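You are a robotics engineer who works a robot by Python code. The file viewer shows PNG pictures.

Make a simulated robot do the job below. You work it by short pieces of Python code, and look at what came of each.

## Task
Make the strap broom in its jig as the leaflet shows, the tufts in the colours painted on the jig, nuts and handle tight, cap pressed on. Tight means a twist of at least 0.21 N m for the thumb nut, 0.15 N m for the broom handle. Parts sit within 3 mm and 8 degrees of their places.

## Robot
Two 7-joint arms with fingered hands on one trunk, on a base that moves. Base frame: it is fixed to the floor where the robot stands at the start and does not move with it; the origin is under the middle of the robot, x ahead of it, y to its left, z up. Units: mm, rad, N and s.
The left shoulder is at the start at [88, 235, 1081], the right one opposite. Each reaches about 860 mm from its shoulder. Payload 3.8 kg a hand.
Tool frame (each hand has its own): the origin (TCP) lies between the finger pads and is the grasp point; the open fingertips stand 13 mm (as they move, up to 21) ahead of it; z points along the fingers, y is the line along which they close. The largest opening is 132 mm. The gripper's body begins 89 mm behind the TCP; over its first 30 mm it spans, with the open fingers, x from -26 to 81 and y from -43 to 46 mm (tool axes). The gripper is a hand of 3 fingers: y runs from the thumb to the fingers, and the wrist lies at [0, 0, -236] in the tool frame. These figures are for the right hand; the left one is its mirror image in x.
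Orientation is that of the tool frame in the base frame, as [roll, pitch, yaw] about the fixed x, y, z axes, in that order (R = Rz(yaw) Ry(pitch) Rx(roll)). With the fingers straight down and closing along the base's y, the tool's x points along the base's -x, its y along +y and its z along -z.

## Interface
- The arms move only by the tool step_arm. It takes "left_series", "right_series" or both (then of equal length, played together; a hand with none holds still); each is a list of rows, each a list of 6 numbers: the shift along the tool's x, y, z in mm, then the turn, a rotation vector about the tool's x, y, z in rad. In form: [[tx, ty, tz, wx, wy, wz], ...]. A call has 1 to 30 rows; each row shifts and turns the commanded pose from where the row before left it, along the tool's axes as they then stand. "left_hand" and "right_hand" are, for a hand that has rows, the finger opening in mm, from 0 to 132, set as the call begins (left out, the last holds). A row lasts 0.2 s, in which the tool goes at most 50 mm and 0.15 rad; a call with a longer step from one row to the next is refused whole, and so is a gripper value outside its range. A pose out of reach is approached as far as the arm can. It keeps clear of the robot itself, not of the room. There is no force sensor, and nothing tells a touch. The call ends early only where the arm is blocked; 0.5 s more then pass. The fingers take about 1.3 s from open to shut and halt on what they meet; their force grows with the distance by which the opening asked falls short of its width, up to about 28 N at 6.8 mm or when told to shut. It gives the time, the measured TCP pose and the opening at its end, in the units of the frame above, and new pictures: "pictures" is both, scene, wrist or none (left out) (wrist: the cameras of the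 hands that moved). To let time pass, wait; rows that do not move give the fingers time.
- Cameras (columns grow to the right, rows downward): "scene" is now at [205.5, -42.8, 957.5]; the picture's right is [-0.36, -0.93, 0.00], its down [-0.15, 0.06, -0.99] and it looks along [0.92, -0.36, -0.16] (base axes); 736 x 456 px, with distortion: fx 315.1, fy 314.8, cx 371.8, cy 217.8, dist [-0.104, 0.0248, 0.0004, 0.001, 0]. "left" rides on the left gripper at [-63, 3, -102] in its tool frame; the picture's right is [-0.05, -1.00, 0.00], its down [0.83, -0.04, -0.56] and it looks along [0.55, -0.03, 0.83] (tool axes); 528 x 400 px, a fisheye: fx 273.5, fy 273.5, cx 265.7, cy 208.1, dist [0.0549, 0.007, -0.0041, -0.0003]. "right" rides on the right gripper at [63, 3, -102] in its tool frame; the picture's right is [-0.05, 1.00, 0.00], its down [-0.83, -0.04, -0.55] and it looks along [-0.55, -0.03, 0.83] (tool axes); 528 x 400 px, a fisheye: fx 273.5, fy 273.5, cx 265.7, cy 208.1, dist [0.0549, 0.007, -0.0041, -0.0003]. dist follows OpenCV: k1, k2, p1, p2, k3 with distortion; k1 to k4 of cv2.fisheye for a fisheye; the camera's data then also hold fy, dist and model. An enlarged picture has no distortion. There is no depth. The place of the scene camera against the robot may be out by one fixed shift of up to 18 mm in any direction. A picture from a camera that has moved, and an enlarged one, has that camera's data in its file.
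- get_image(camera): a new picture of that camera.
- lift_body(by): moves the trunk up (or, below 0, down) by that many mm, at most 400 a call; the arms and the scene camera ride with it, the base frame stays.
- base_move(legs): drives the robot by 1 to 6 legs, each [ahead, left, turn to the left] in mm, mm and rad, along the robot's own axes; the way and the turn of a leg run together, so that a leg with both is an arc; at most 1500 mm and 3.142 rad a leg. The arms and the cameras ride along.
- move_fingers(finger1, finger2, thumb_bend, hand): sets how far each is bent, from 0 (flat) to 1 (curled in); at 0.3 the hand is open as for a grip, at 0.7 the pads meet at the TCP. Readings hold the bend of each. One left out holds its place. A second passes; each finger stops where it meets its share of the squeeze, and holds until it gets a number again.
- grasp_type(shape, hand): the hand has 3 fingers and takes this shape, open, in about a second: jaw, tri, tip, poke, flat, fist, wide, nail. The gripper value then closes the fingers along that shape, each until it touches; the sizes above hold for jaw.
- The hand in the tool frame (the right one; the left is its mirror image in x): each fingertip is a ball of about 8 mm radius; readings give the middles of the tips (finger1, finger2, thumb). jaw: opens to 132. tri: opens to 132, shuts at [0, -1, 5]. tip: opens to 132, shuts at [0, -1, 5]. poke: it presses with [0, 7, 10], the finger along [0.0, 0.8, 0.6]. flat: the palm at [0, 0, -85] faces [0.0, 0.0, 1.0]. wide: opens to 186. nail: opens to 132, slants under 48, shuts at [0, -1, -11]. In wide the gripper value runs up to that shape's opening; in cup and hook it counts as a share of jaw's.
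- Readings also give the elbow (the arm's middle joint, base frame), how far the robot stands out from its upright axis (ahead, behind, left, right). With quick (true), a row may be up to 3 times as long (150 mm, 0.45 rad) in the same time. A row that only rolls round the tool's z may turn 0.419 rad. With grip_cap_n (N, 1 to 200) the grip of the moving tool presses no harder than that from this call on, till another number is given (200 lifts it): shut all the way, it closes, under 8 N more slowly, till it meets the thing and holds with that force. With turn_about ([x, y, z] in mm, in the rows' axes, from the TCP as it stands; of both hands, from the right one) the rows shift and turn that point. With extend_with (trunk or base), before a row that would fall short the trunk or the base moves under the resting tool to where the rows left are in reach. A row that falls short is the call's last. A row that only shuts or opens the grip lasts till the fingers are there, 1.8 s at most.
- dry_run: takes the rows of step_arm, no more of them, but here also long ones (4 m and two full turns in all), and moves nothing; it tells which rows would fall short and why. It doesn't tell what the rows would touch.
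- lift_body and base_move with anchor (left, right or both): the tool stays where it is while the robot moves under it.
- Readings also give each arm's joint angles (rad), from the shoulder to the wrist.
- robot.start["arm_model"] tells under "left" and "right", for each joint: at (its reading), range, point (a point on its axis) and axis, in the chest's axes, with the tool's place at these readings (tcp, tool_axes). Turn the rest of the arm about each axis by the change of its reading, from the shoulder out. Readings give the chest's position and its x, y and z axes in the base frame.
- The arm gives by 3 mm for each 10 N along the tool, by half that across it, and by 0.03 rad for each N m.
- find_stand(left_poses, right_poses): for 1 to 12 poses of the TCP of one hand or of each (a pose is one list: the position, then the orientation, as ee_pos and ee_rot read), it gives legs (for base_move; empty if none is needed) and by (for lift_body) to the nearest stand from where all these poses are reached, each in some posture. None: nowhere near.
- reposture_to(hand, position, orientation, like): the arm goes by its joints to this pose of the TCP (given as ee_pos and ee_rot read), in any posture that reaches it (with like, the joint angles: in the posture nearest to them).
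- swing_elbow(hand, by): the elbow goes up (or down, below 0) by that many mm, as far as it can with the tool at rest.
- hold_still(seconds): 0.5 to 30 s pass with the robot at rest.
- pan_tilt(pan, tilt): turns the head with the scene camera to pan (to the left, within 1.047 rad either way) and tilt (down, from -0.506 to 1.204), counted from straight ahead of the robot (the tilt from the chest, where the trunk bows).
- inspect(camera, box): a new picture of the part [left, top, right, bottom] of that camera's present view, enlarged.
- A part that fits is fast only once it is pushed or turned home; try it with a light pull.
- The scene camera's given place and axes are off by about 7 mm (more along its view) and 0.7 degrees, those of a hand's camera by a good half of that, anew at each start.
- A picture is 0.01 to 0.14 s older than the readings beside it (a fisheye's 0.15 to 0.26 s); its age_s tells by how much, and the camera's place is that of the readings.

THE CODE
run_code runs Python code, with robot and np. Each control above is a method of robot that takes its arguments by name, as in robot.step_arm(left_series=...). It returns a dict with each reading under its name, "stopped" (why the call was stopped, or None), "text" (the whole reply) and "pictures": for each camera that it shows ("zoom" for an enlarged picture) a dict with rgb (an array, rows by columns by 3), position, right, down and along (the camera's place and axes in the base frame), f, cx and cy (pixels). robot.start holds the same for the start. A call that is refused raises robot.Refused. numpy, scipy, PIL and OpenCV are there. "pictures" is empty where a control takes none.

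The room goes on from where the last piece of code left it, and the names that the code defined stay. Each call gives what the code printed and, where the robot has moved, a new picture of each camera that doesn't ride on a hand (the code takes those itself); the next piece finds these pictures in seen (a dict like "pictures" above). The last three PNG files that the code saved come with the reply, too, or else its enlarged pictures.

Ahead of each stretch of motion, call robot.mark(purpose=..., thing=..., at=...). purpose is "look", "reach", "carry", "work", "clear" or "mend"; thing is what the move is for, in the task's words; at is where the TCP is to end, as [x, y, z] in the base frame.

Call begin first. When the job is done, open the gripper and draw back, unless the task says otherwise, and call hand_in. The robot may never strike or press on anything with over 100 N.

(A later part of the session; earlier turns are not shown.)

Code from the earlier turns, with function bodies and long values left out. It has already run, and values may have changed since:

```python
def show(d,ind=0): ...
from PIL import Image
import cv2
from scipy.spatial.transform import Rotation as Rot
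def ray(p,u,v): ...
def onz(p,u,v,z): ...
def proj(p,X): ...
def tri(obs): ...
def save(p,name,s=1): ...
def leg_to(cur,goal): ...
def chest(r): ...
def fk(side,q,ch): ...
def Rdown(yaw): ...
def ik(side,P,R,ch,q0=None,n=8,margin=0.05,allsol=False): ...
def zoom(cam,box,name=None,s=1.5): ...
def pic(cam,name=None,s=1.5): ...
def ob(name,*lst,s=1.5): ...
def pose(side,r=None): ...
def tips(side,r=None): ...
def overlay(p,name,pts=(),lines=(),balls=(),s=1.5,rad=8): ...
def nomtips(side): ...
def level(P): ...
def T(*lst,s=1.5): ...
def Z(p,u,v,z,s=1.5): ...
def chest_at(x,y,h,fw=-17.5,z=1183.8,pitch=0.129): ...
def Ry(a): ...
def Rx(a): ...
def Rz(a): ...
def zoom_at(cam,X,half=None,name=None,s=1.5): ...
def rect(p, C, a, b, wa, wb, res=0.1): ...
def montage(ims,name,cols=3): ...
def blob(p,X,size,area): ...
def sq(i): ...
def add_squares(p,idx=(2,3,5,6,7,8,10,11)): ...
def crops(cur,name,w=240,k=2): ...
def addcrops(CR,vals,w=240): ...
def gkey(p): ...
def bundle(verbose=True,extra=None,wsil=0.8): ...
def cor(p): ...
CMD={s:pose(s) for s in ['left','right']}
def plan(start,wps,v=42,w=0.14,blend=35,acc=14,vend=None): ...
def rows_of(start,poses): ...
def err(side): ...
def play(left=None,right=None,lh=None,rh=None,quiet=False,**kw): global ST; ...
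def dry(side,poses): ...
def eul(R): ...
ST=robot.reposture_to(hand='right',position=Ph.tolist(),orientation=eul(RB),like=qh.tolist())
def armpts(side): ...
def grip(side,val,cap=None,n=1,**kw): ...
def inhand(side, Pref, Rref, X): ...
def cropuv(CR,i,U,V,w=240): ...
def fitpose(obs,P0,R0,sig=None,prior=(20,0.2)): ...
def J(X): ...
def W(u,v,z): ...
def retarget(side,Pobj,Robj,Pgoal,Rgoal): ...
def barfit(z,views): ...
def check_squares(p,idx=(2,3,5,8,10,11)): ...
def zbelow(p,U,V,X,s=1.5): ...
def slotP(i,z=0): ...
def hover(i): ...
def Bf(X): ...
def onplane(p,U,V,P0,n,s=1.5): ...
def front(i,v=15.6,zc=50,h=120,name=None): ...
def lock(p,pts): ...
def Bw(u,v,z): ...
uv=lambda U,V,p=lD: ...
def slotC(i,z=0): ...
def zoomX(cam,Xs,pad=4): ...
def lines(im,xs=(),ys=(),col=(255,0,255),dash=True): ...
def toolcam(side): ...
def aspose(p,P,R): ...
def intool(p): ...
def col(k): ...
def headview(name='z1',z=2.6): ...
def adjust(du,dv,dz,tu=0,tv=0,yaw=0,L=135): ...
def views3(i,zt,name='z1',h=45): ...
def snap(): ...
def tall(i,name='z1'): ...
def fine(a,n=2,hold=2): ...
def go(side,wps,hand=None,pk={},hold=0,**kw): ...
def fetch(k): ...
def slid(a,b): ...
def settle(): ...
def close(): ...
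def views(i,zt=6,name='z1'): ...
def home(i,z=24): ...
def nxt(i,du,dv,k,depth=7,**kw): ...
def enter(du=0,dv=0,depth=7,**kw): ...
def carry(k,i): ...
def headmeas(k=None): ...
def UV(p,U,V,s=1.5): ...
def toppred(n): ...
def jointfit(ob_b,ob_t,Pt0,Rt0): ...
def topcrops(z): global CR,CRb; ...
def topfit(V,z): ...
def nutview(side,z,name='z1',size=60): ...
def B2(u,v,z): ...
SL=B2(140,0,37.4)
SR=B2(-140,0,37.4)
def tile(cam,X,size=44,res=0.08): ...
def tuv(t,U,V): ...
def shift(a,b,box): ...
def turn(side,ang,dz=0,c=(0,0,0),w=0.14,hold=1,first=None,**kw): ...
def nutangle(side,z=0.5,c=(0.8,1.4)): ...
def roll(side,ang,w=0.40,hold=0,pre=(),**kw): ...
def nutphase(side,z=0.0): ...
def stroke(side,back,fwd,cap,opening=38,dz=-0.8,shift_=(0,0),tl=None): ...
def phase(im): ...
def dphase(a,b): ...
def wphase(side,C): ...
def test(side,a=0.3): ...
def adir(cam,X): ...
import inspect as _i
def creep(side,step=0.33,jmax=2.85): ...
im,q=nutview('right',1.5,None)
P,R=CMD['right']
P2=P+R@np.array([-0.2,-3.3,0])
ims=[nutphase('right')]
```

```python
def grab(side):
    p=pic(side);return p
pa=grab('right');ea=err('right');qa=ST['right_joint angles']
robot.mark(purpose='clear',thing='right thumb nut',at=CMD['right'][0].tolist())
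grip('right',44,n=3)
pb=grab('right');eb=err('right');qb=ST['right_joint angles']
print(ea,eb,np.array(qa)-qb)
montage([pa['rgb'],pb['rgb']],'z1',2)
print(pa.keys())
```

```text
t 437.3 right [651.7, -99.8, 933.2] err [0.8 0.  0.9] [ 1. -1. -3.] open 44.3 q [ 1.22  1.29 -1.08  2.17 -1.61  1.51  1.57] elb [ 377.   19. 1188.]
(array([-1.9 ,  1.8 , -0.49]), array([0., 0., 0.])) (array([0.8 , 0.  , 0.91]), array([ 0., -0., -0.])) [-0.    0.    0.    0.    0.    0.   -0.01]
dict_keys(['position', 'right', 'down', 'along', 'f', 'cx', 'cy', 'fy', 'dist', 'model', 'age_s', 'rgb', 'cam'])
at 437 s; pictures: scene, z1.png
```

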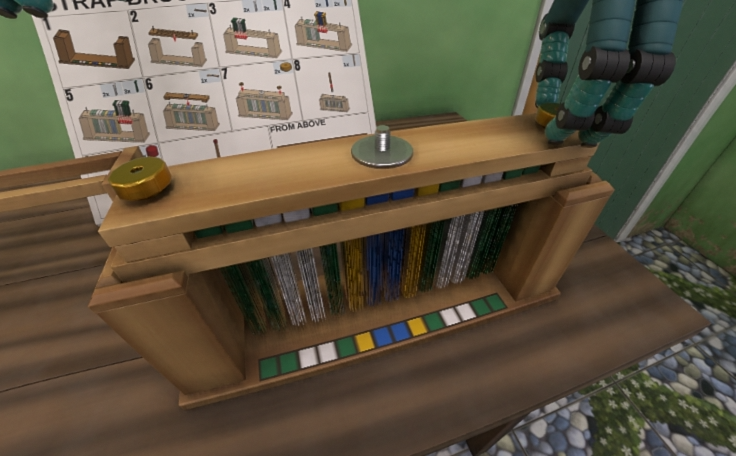

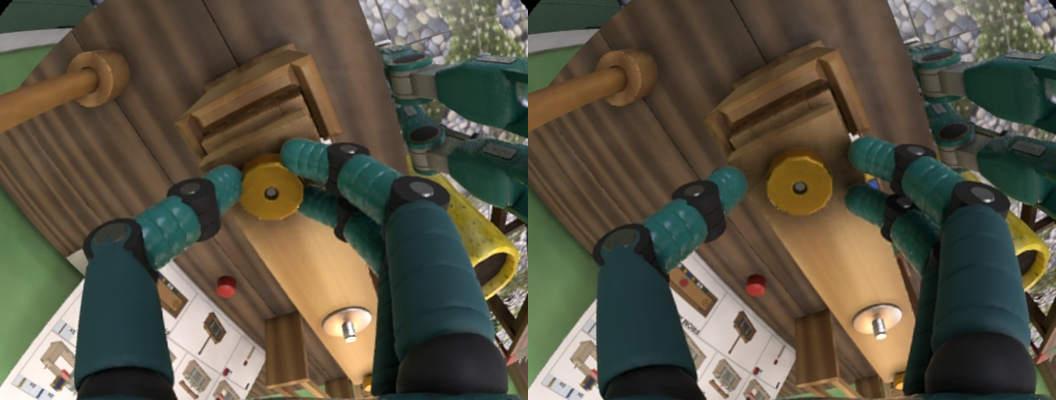

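```python
print((np.array(qa)-qb)*1000)
def rays(p,uv):
    K=np.array([[p['f'],0,p['cx']],[0,p['fy'],p['cy']],[0,0,1.]])
    n=cv2.fisheye.undistortPoints(np.array(uv,np.float64).reshape(-1,1,2),K,np.array(p['dist'],float)).reshape(-1,2)
    d=n[:,:1]*np.array(p['right'])+n[:,1:]*np.array(p['down'])+np.array(p['along']);return d/np.linalg.norm(d,axis=1,keepdims=True)
def spring(pa,pb,mask,depth):
    ga,gb=[cv2.cvtColor(p['rgb'],cv2.COLOR_RGB2GRAY).astype(np.float32) for p in (pa,pb)]
    nm=lambda g:np.clip(128+ (g-cv2.GaussianBlur(g,(0,0),6))/(cv2.GaussianBlur(g,(0,0),6)+10)*300,0,255).astype(np.uint8)
    ga,gb=nm(ga),nm(gb)
    f=cv2.goodFeaturesToTrack(ga,400,0.03,6,mask=mask);g,st,e=cv2.calcOpticalFlowPyrLK(ga,gb,f,None,winSize=(15,15),maxLevel=2)
    f,g=f[st[:,0]==1,0],g[st[:,0]==1,0];k=np.linalg.norm(f-g,axis=1)<8;f,g=f[k],g[k]
    ra,rb=rays(pa,f),rays(pa,g);D=depth(pa,f,ra);X=ra*D[:,None]
    from scipy.optimize import least_squares
    def res(x):
        Y=Rot.from_rotvec(x[:3]).inv().apply(X-x[3:]);return ((Y/np.linalg.norm(Y,axis=1,keepdims=True)-rb)*273).ravel()
    r=least_squares(res,np.zeros(6),loss='soft_l1',f_scale=0.2);print(len(f),'rot mrad',(r.x[:3]*1000).round(1),'shift',r.x[3:].round(1),'res',np.median(np.abs(r.fun)).round(2));return f,g
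m=np.zeros((400,528),np.uint8)
m[0:36,385:520]=255; m[5:40,100:250]=255; m[130:215,5:80]=255; m[350:398,5:62]=255; m[325:398,180:262]=255; m[270:305,212:242]=255;m[5:100,320:370]=255
def depth(p,f,r):
    c=np.array(p['position']);D=(740-c[2])/r[:,2]
    fl=f[:,0]>380;D[fl]=(0-c[2])/r[fl,2]
    n=np.cross(np.array([418,45,0.]),np.array([16,-150,259.]));lf=(f[:,1]>320);D[lf]=((np.array([733,-320,745])-c)@n)/(r[lf]@n)
    return D
f,g=spring(pa,pb,m,depth)
```

```text
[-1.  3.  0.  3.  0.  1. -6.]
122 rot mrad [-1.  -1.4 -8.4] shift [ 2.  -0.7  0.4] res 0.03
at 437 s; pictures: none, as the robot has not moved
```

```python
im,q=nutview('right',1.5,None)
robot.mark(purpose='work',thing='right thumb nut',at=CMD['right'][0].tolist())
grip('right',0,cap=200,quiet=True)
ims=[im.resize((440,440)),nutphase('right')];print(ST['right_fingertips'],err('right'))
d,i1,i2=test('right',0.3);ims.append(i2);e=err('right');print(e[0].round(1),(e[1]*1000).round())
montage(ims+[lines(tile('scene',SR)[0],xs=[275],ys=[275]).resize((440,440))],'z1',2)
```

```text
[[12.0, 16.2, 5.3], [-12.1, 17.8, 6.1], [0.0, -19.8, 4.4]] (array([0.9 , 0.4 , 0.61]), array([ 0., -0., -0.]))
hand 17.2 nut 3.3 [[11.6, 12.6, 4.3], [-11.4, 19.4, 5.8], [0.2, -18.3, 3.5]] twist err 0.0 j7 1.862
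[-1.4  2.9  0. ] [0. 1. 0.]
at 440 s; pictures: scene, z1.png
```

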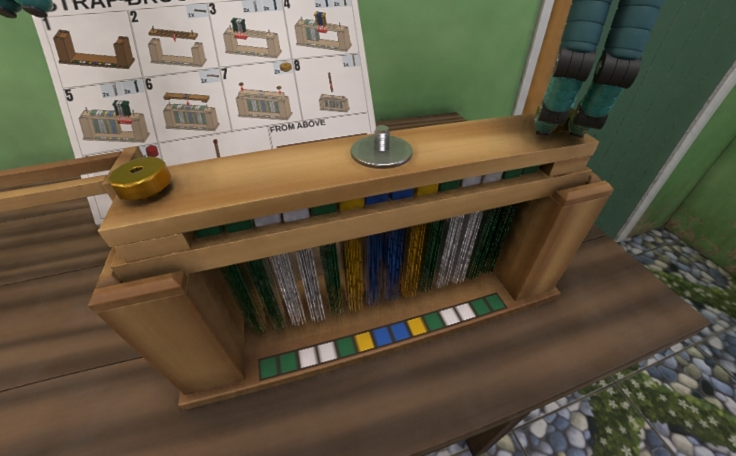

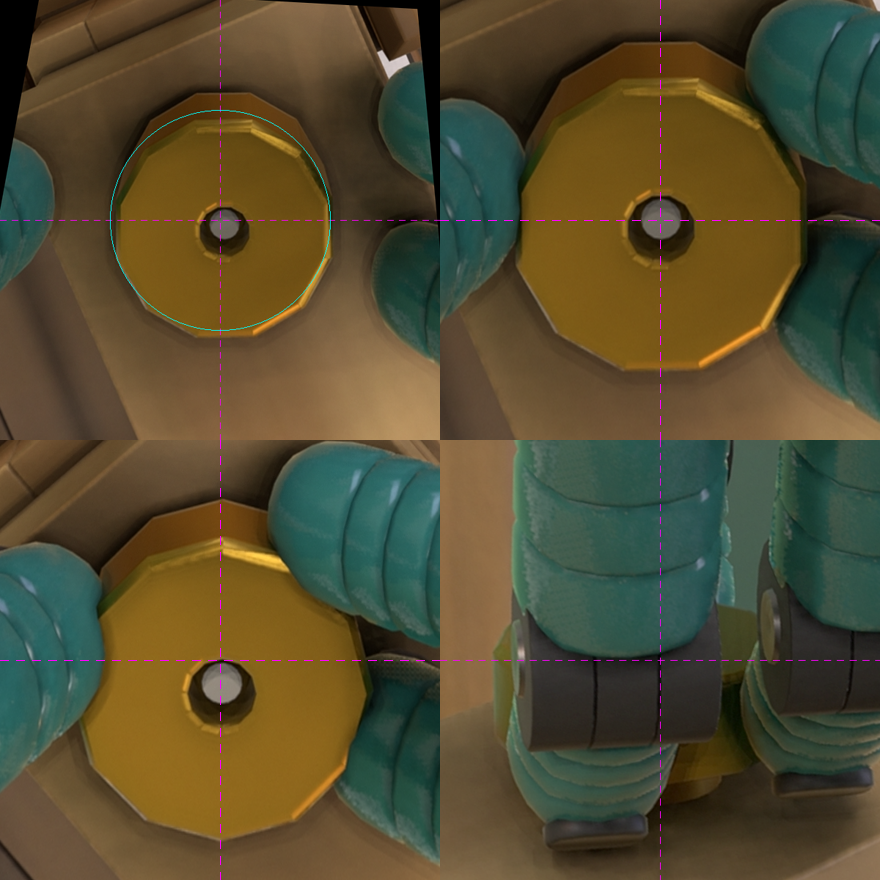

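```python
pa=grab('right');qa=ST['right_joint angles']
robot.mark(purpose='clear',thing='right thumb nut',at=CMD['right'][0].tolist())
grip('right',50,n=3)
pb=grab('right');qb=ST['right_joint angles'];print((np.array(qa)-qb)*1000)
montage([pa['rgb'],pb['rgb']],'z1',2)
```

```text
t 441.6 right [651.5, -99.7, 933.1] err [0.6 0.1 0.8] [-2.  2. -2.] open 50.0 q [ 1.22  1.29 -1.07  2.18 -1.61  1.52  1.87] elb [ 376.   20. 1188.]
[-3.  6.  0.  2.  3. -2. -4.]
at 442 s; pictures: scene, z1.png
```

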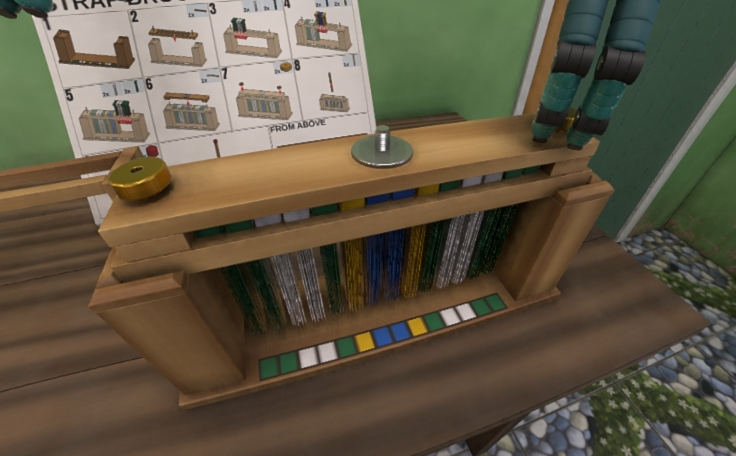

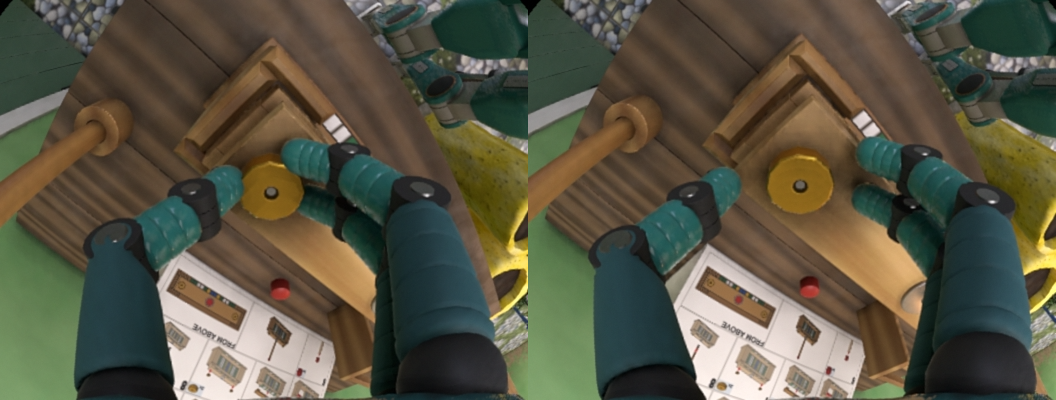

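```python
m=np.zeros((400,528),np.uint8)
m[0:36,90:150]=255; m[45:80,420:520]=0; m[5:90,110:200]=255; m[180:230,30:100]=255; m[265:395,182:310]=255; m[5:80,310:340]=255
def depth(p,f,r):
    c=np.array(p['position']);D=(740-c[2])/r[:,2]
    fl=(f[:,1]<36)&(f[:,0]<135);D[fl]=(0-c[2])/r[fl,2]
    n=np.cross(np.array([418,45,0.]),np.array([16,-150,259.]));lf=(f[:,1]>255+(f[:,0]-182)*0.55);D[lf]=((np.array([733,-320,745])-c)@n)/(r[lf]@n)
    return D
f,g=spring(pa,pb,m,depth)
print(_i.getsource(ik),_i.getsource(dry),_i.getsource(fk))
print([ (np.round(j['range'],2)) for j in robot.start['arm_model']['right']['joints']] if 'joints' in robot.start['arm_model']['right'] else robot.start['arm_model']['right'])
```

```text
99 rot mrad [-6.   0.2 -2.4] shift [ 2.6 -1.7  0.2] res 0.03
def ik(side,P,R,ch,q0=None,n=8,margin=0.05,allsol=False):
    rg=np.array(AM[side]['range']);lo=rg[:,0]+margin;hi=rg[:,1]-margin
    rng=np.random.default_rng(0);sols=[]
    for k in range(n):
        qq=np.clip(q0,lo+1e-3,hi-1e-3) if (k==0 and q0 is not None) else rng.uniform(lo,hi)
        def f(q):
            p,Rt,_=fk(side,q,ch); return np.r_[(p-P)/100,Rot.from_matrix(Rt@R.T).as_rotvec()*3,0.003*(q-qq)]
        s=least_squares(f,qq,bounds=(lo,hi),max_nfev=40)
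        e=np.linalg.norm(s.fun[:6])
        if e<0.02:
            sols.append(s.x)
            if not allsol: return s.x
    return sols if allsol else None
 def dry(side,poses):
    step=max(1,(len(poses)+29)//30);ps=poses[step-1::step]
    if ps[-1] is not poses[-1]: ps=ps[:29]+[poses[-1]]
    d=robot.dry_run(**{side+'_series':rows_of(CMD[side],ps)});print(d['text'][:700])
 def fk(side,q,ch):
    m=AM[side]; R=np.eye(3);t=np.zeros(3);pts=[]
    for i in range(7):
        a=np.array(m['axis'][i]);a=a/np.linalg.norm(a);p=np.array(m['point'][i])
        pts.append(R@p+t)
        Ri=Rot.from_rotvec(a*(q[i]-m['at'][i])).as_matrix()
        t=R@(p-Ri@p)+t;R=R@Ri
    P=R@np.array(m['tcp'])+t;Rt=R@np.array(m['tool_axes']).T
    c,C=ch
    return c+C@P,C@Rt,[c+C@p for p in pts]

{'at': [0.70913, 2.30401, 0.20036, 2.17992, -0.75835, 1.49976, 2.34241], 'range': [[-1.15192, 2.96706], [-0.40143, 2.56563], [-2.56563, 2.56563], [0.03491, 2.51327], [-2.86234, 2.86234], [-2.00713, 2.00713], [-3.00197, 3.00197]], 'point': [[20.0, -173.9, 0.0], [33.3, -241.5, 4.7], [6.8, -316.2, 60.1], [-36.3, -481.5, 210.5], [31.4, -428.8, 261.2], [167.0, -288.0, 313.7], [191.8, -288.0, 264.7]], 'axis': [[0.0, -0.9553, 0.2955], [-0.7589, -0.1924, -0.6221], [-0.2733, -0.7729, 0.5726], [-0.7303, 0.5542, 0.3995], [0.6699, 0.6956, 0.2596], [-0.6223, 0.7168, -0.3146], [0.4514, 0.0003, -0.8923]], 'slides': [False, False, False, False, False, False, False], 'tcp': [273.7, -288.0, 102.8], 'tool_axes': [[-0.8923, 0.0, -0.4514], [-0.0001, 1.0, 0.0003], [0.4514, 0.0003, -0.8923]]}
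at 442 s; pictures: none, as the robot has not moved
```

```python
ch=chest(ST);CS=B2(0,0,24.3);print(CS)
for side in ['right','left']:
    q0=np.array(ST[side+'_joint angles'])
    for z in [1080,1120,1160,1200,1230]:
        best=None
        sols=ik(side,np.array([CS[0],CS[1],z]),Rdown(0.),ch,q0,n=10,allsol=True)
        if sols:
            s=min(sols,key=lambda q:abs(q[5]));print(side,z,len(sols),np.round(sols[0],2),'| best j6',np.round(s,2),fk(side,s,ch)[2][3].round())
        else: print(side,z,None)
Q=CMD['right']
dry('right',[(Q[0]+[0,0,100],Q[1]),(np.array([551,-251,1030.]),Q[1]),(np.array([551,-251,950.]),Q[1]),(np.array([551,-251,1020.]),Q[1]),(np.array([650,-180,1160.]),Q[1]),(np.array([CS[0],CS[1],1160.]),Q[1]),(np.array([CS[0],CS[1],1120.]),Q[1])])
zoom('scene',[20,0,400,230],'z1',2)
zoom('right',[0,70,180,240],'z2',1.5)
```

```text
[789.44 -81.38 916.92]
right 1080 4 [ 1.64  0.92 -0.98  2.02 -1.33  1.79  1.6 ] | best j6 [ 2.66  0.84 -2.31  2.01 -0.68  0.94  1.08] [ 573.   55. 1472.]
right 1120 4 [ 1.68  0.9  -0.9   1.96 -1.27  1.88  1.61] | best j6 [ 2.75  0.85 -2.33  1.96 -0.58  1.04  1.  ] [ 571.   76. 1487.]
right 1160 4 [ 1.78  0.91 -0.91  1.89 -1.19  1.91  1.58] | best j6 [ 2.82  0.85 -2.35  1.89 -0.5   1.14  0.94] [ 571.   96. 1498.]
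right 1200 4 [ 1.87  0.92 -0.91  1.81 -1.13  1.96  1.56] | best j6 [ 2.75  0.95 -2.15  1.81 -0.6   1.33  1.04] [ 544.   83. 1485.]
right 1230 4 [ 1.98  0.94 -0.98  1.73 -1.06  1.96  1.51] | best j6 [ 2.77  0.95 -2.13  1.73 -0.57  1.41  1.02] [ 545.   89. 1488.]
left 1080 4 [ 2.25  0.44 -1.61  1.54 -0.99  1.33  1.33] | best j6 [ 2.63  0.31 -2.13  1.53 -0.4   1.03  0.95] [1001.   85. 1447.]
left 1120 4 [ 2.3   0.45 -1.58  1.49 -0.93  1.4   1.3 ] | best j6 [ 2.71  0.32 -2.15  1.48 -0.32  1.12  0.88] [1000.  103. 1462.]
left 1160 4 [ 2.29  0.46 -1.47  1.42 -0.95  1.54  1.3 ] | best j6 [ 2.77  0.32 -2.19  1.41 -0.23  1.21  0.82] [ 996.  121. 1474.]
left 1200 4 [ 2.31  0.45 -1.4   1.32 -0.95  1.65  1.28] | best j6 [ 2.73  0.38 -2.07  1.32 -0.34  1.35  0.89] [1014.  113. 1473.]
left 1230 4 [ 2.34  0.44 -1.35  1.24 -0.94  1.73  1.25] | best j6 [ 2.73  0.39 -2.03  1.24 -0.36  1.45  0.89] [1016.  114. 1474.]
every row is in reach
right fingertips at the last pose, as now bent (base frame): [[799.0, -47.0, 1115.0], [819.0, -61.0, 1115.0], [771.0, -109.0, 1116.0]]
at 442 s; pictures: scene, z1.png, z2.png
```

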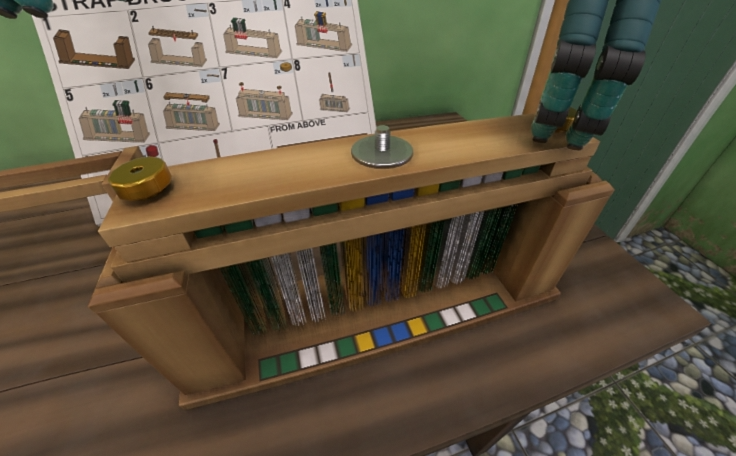

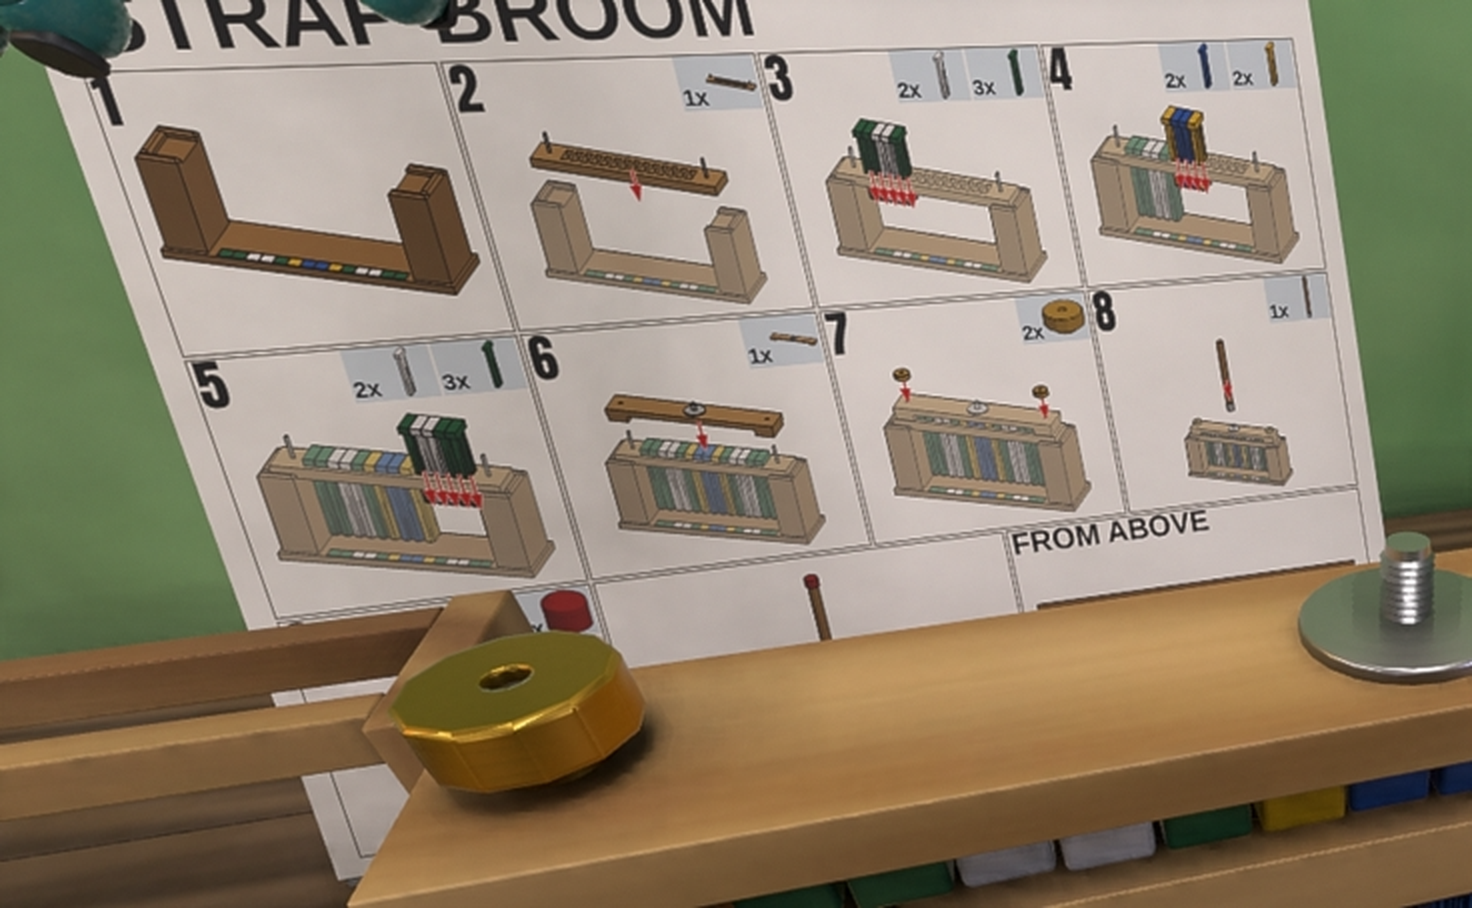

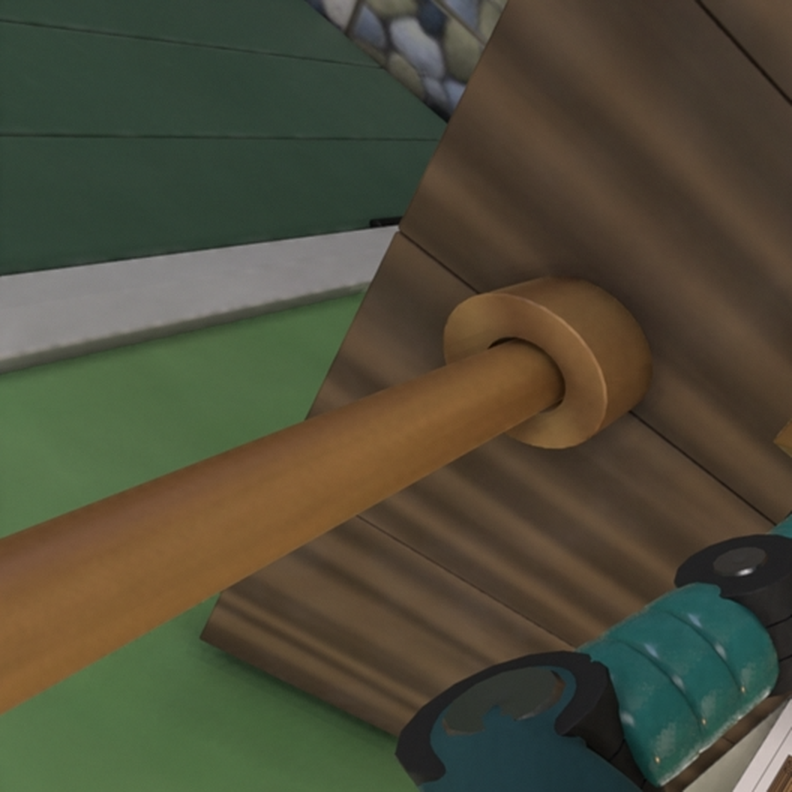

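```python
p_h0=zoom('right',[0,70,180,240],None) if False else pic('right')
HT=np.array([551,-251.3,997.5])
P,R=CMD['right']
wps=[(P+[0,0,25],R),(P+[-15,-25,95],Rdown(0.3)),(HT+[0,0,40],Rdown(1.8))]
ps=plan(CMD['right'],wps,blend=[15,50,0]);print(len(ps));dry('right',ps)
robot.mark(purpose='reach',thing='broom handle',at=(HT+[0,0,-45]).tolist())
play(right=ps+[ps[-1]],rh=50)
p_h1=pic('right');Image.fromarray(p_h1['rgb']).resize((1056,800)).save('z1.png')
```

```text
20
every row is in reach
right fingertips at the last pose, as now bent (base frame): [[521.0, -269.0, 1032.0], [516.0, -246.0, 1032.0], [584.0, -242.0, 1033.0]]
t 446.2 right [549.3, -249.5, 1036.2] err [-1.7  1.8 -1.3] [ 1. -3. -7.] open 50.0 q [ 1.37  1.25 -0.94  1.48 -1.53  1.76 -1.14] elb [ 393.   -1. 1214.]
at 446 s; pictures: scene, z1.png
```

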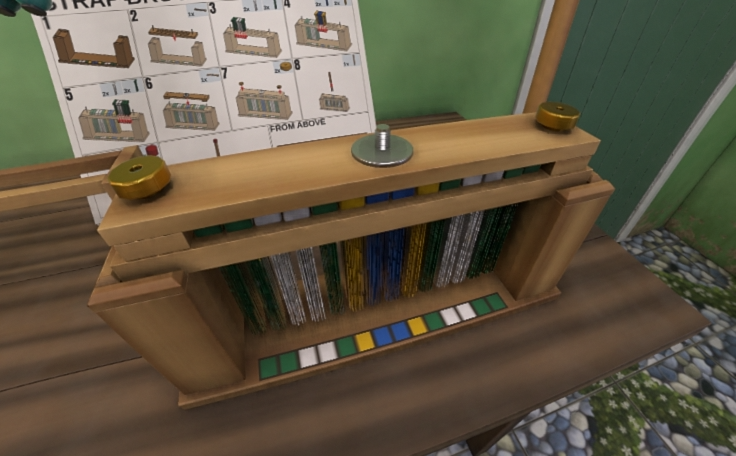

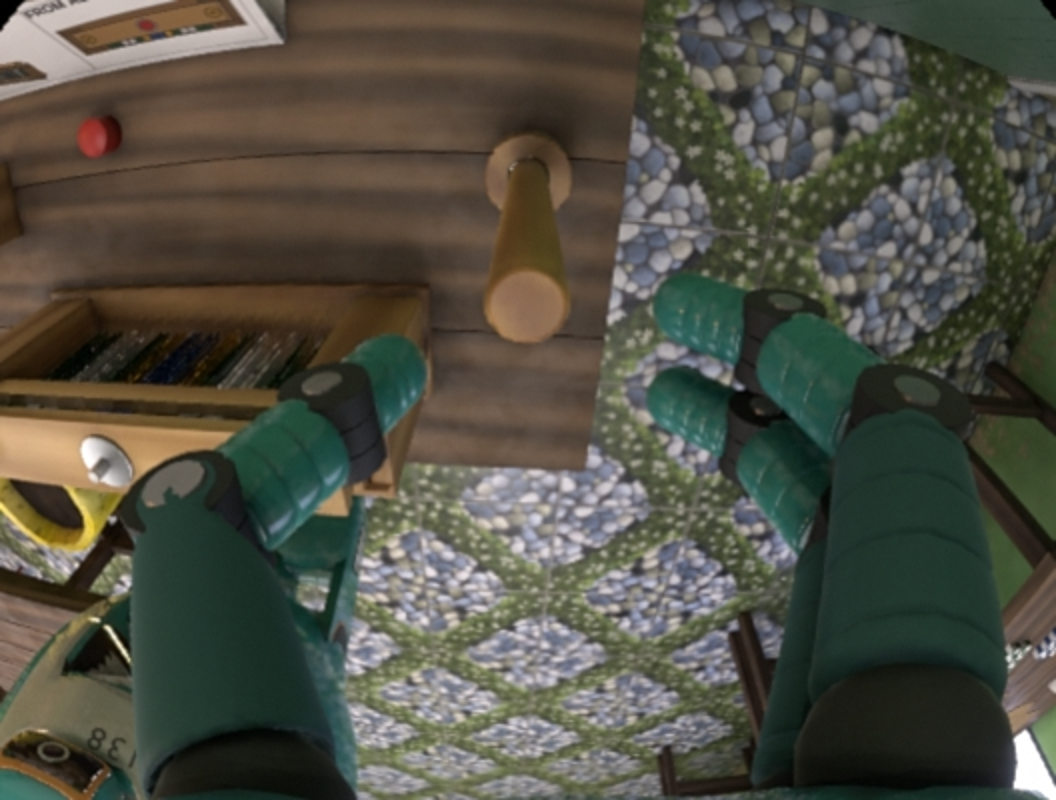

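```python
pz1=zoom('right',[215,55,315,180],'z1',1.5)
pzc=zoom('right',[20,38,80,98],'z2',1.0)
pl=pic('left');Image.fromarray(pl['rgb']).resize((1056,800)).save('z3.png')
print(pz1['rgb'].shape,pzc['rgb'].shape)
```

```text
(528, 528, 3) (528, 528, 3)
at 446 s; pictures: z1.png, z2.png, z3.png
```

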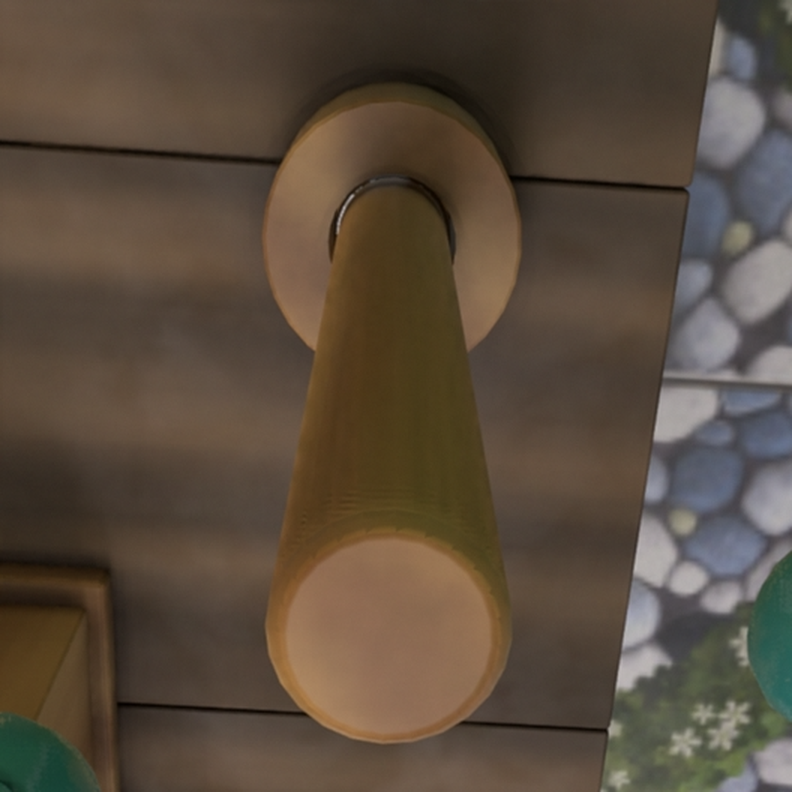

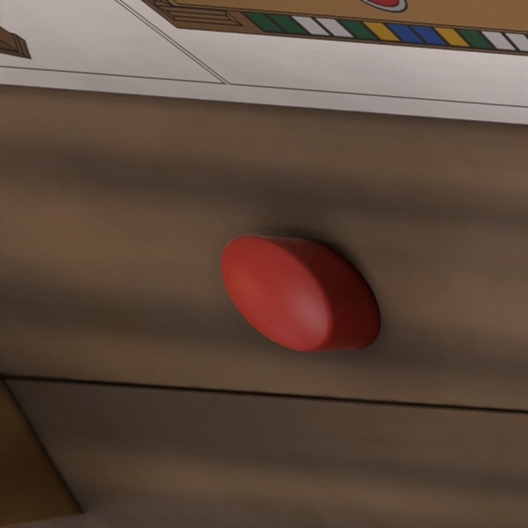

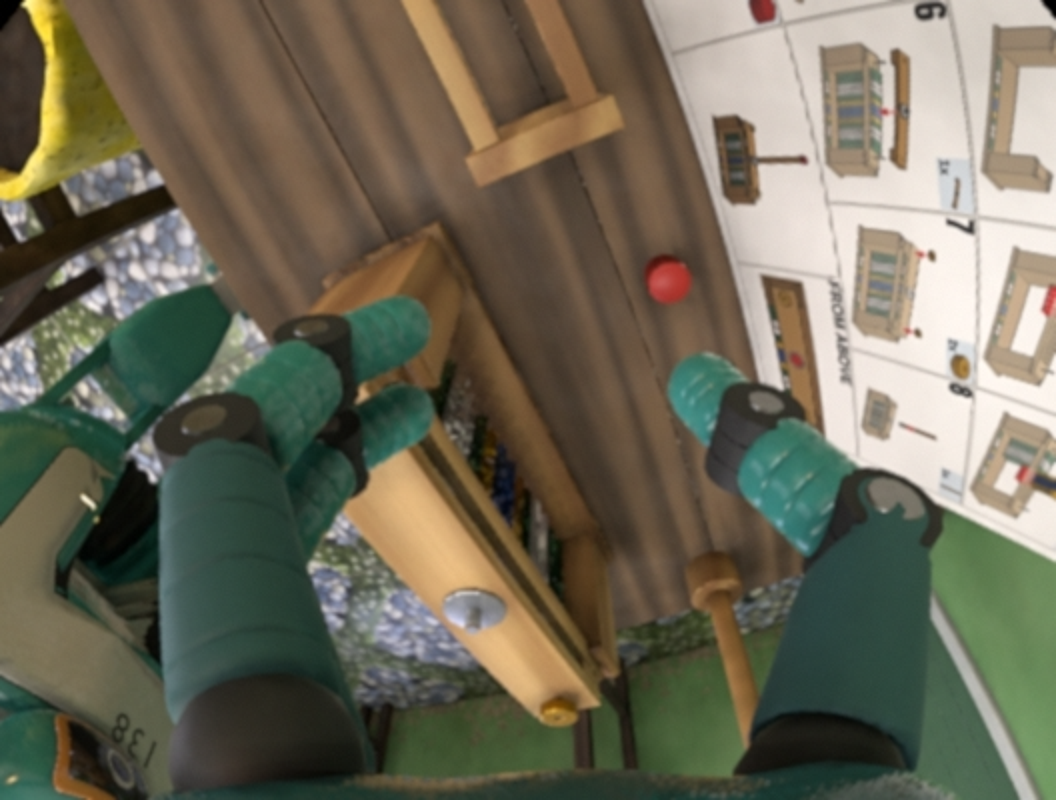

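```python
for z in [992,997.5,1003]:
    print(z,Z(pz1,388,637,z),np.linalg.norm(Z(pz1,267,632,z-1)-Z(pz1,512,632,z-1)))
for z in [770,777,783]:
    print(z,Z(pz1,392,240,z),np.linalg.norm(Z(pz1,263,240,z)-Z(pz1,521,240,z)),np.linalg.norm(Z(pz1,330,243,z)-Z(pz1,456,243,z)),np.linalg.norm(Z(pz1,336,243,z)-Z(pz1,450,243,z)))
plc=zoom('left',[310,115,360,165],'z2',1.0)
plh=zoom('left',[325,265,405,385],'z1',1.5)
pls=zoom('left',[205,272,270,337],'z3',1.5)
```

```text
992 [ 554.03 -249.26  992.  ] 25.286907099455618
997.5 [ 554.38 -251.47  997.5 ] 24.35818758995813
1003 [ 554.73 -253.68 1003.  ] 23.42946808046064
770 [ 554.46 -252.2   770.  ] 57.33454953615809 28.02865128954531 25.359255868997444
777 [ 554.63 -253.27  777.  ] 56.252043176300006 27.49945565576703 24.880459820514595
783 [ 554.78 -254.19  783.  ] 55.324180582136016 27.045859398242882 24.470063207529243
at 446 s; pictures: z2.png, z1.png, z3.png
```

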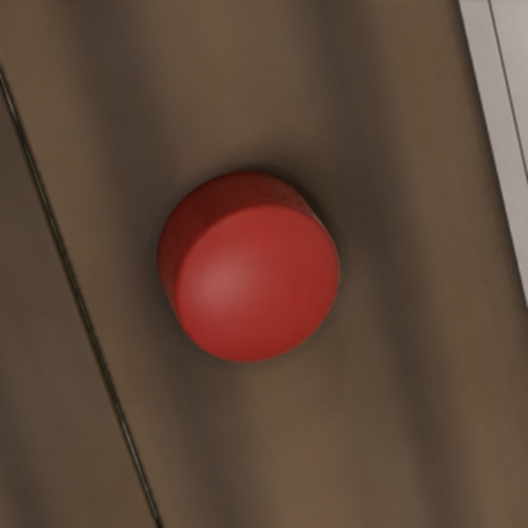

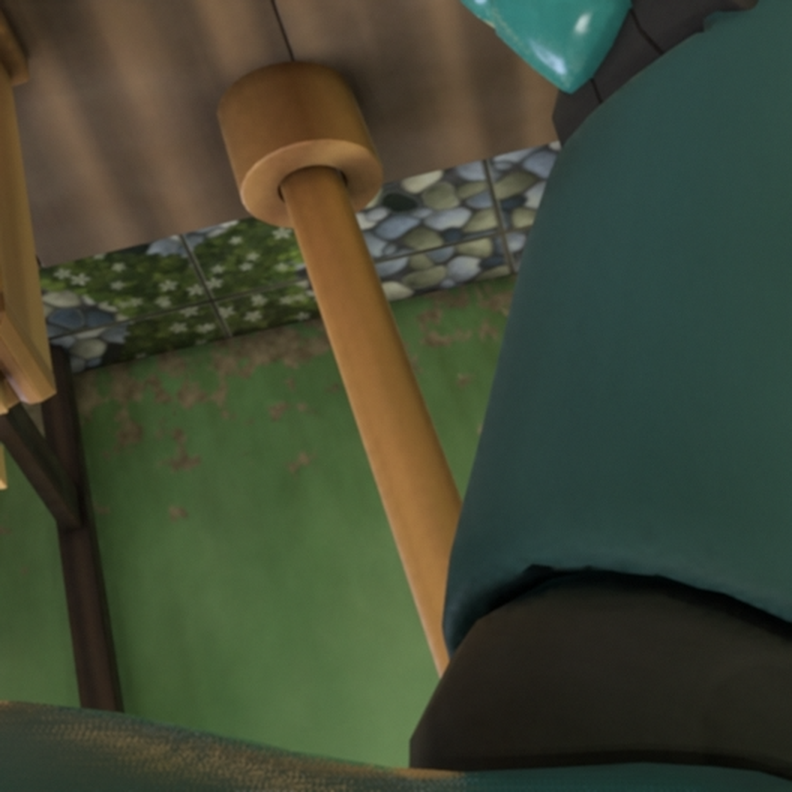

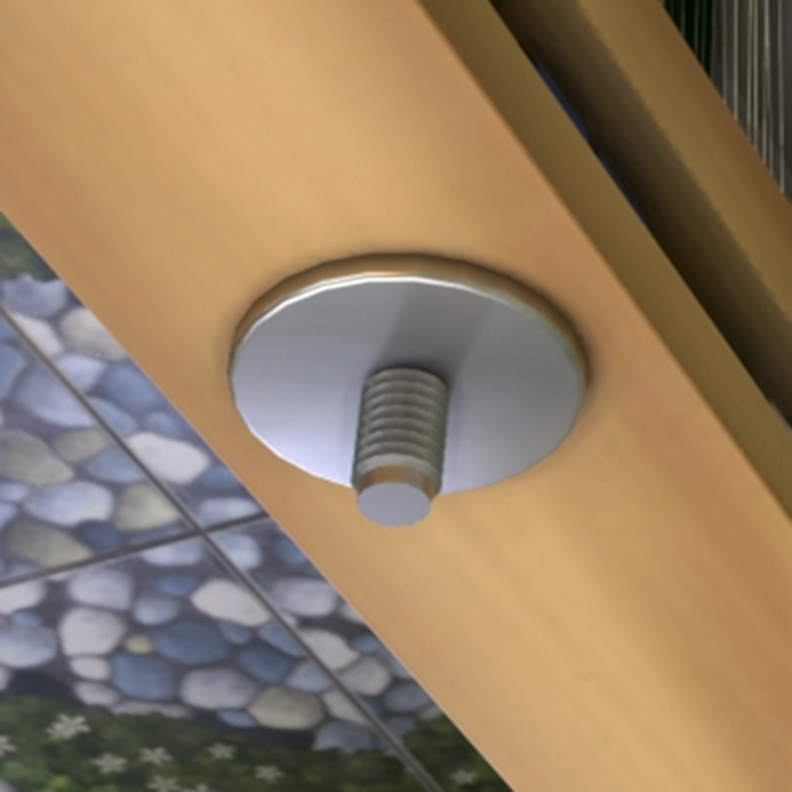

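```python
HT=np.array([555.2,-252.9,999.5]);RH=Rdown(1.8)
robot.mark(purpose='reach',thing='broom handle',at=(HT+[0,0,-55]).tolist())
go('right',[(HT+[0,0,15],RH),(HT+[0,0,-55],RH)],pk=dict(v=28,acc=10,blend=10,vend=7),hold=1)
pA=zoom('right',[195,50,345,350],'z1',1.5)
Image.fromarray(pic('right')['rgb']).resize((1056,800)).save('z2.png')
```

```text
t 447.8 right [555.0, -252.8, 946.4] err [-0.2  0.1  1.9] [ 1. -3. -7.] open 50.0 q [ 1.23  1.2  -0.98  1.5  -1.62  1.59 -1.13] elb [ 392.    2. 1175.]
at 448 s; pictures: scene, z1.png, z2.png
```

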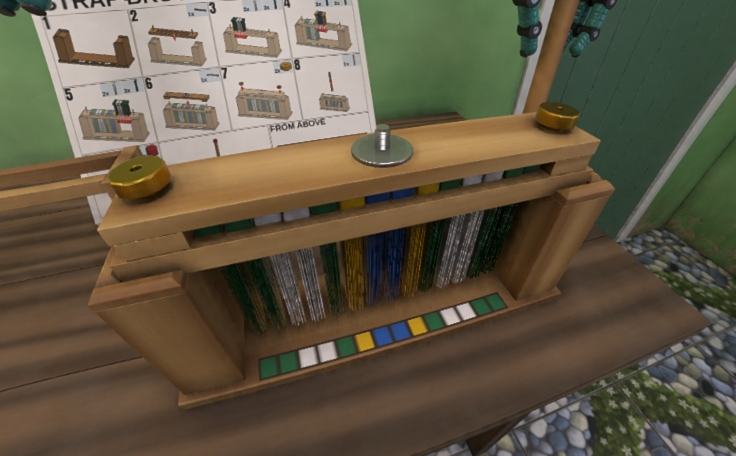

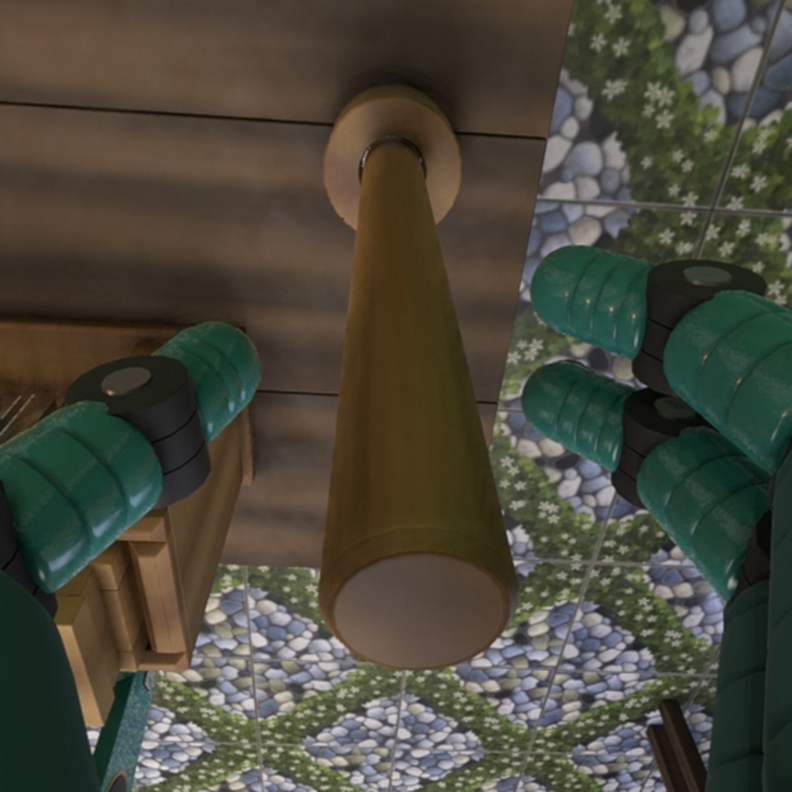

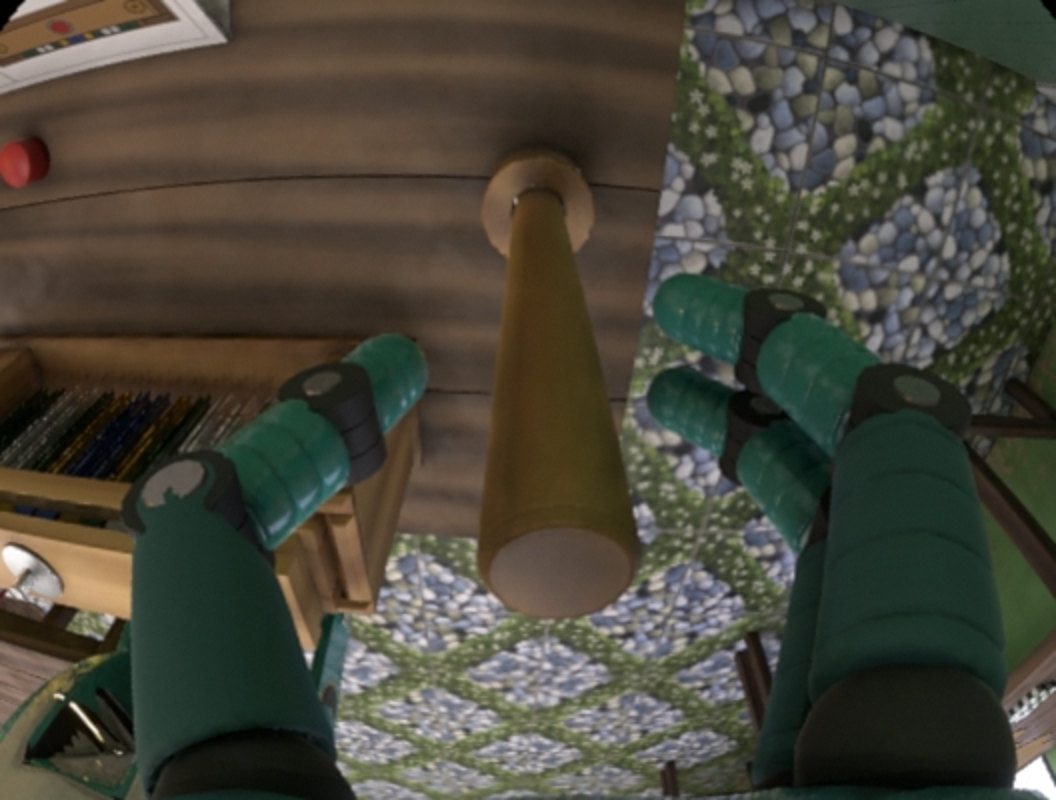

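```python
print(T((pz1,388,637),(pA,421,612)))
q=intool(pA)
for z in [-52,-54,-56]: print(Z(q,421,612,z),np.linalg.norm(Z(q,320,600,z+1)-Z(q,517,600,z+1)))
print(Z(q,392,170,168))
```

```text
(array([ 554.07, -253.18, 1001.32]), [0.6, 0.6])
[ -4.01   1.88 -52.  ] 23.98138268846478
[ -1.58   1.83 -54.  ] 23.072411717543655
[  0.85   1.77 -56.  ] 22.16344074662253
[ -2.31   1.83 168.  ]
at 448 s; pictures: none, as the robot has not moved
```

```python
grip('right',0,cap=20);print(ST['right_fingertips'])
pB=zoom('right',[195,50,345,350],'z2',1.5)
robot.mark(purpose='carry',thing='broom handle',at=[float(CS[0]),float(CS[1]),1125.0])
P,R=CMD['right']
if 12<ST['right_opening']<24:
    play(right=[(P+[0,0,d],R) for d in [4,11,21,34,48,60,68,70]])
    pC=zoom('right',[195,50,345,350],'z1',1.5);print(ST['right_fingertips'])
```

```text
t 449.5 right [554.8, -252.9, 946.8] err [-0.4  0.   2.3] [ 1. -3. -9.] open 14.0 q [ 1.23  1.2  -0.98  1.5  -1.62  1.59 -1.13] elb [ 392.    2. 1175.]
[[11.8, 11.9, 6.4], [-12.0, 18.2, 5.8], [0.0, -19.3, 5.3]]
t 451.4 right [555.5, -249.4, 1013.8] err [ 0.3  3.5 -0.7] [ 1. -4. -9.] open 13.9 q [ 1.33  1.23 -0.95  1.5  -1.55  1.72 -1.13] elb [ 395.    1. 1203.]
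[[11.6, 10.9, 5.5], [-12.0, 18.2, 5.8], [-0.1, -14.8, 3.6]]
at 451 s; pictures: scene, z2.png, z1.png
```

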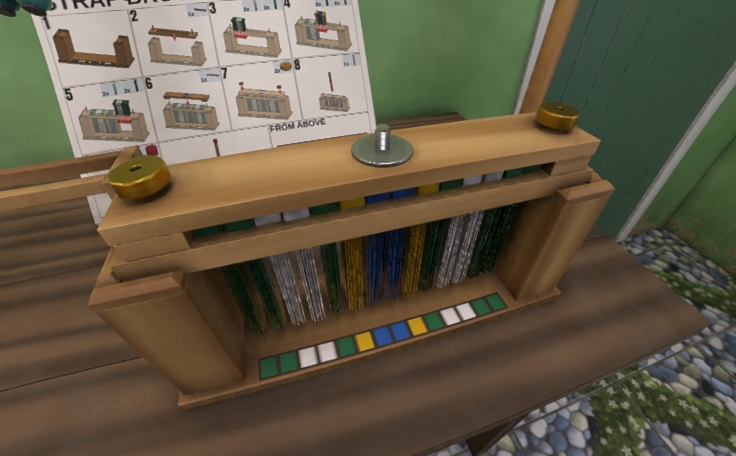

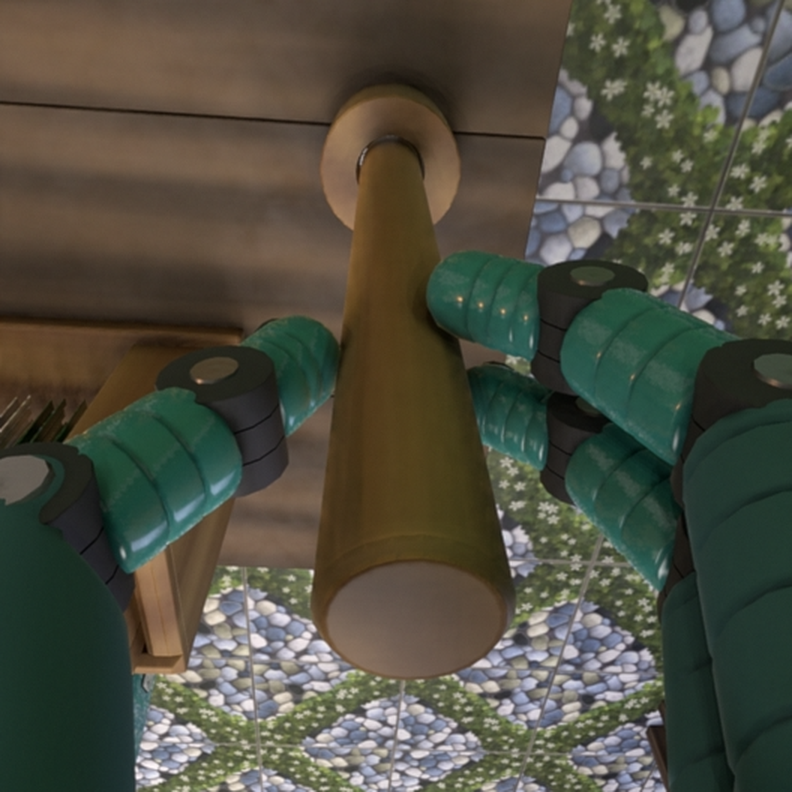

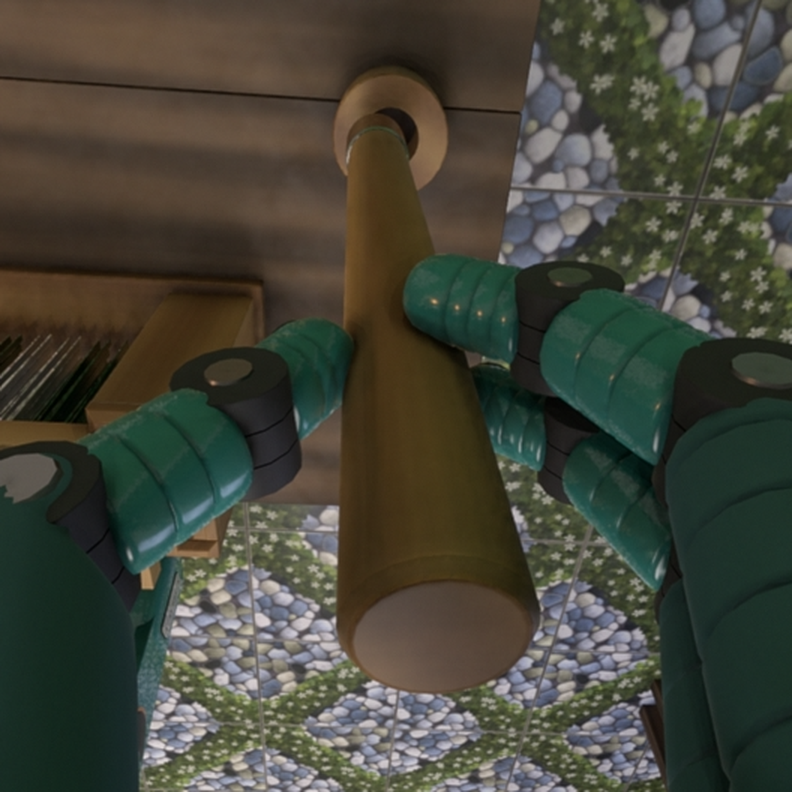

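```python
pD=zoom('right',[195,50,345,350],'z2',1.5)
ST=robot.hold_still(seconds=0.6)
pE=zoom('right',[195,50,345,350],'z1',1.5);print(ST['right_fingertips'],ST['right_opening'],ST['right_bend'])
d=np.abs(pD['rgb'].astype(int)-pE['rgb']).sum(2);Image.fromarray(np.clip(d*3,0,255).astype(np.uint8)).save('z3.png')
```

```text
[[11.6, 10.9, 5.5], [-12.0, 18.2, 5.8], [0.1, -14.5, 3.7]] 13.8 [0.69, 0.64, 0.66]
at 452 s; pictures: scene, z2.png, z1.png, z3.png
```

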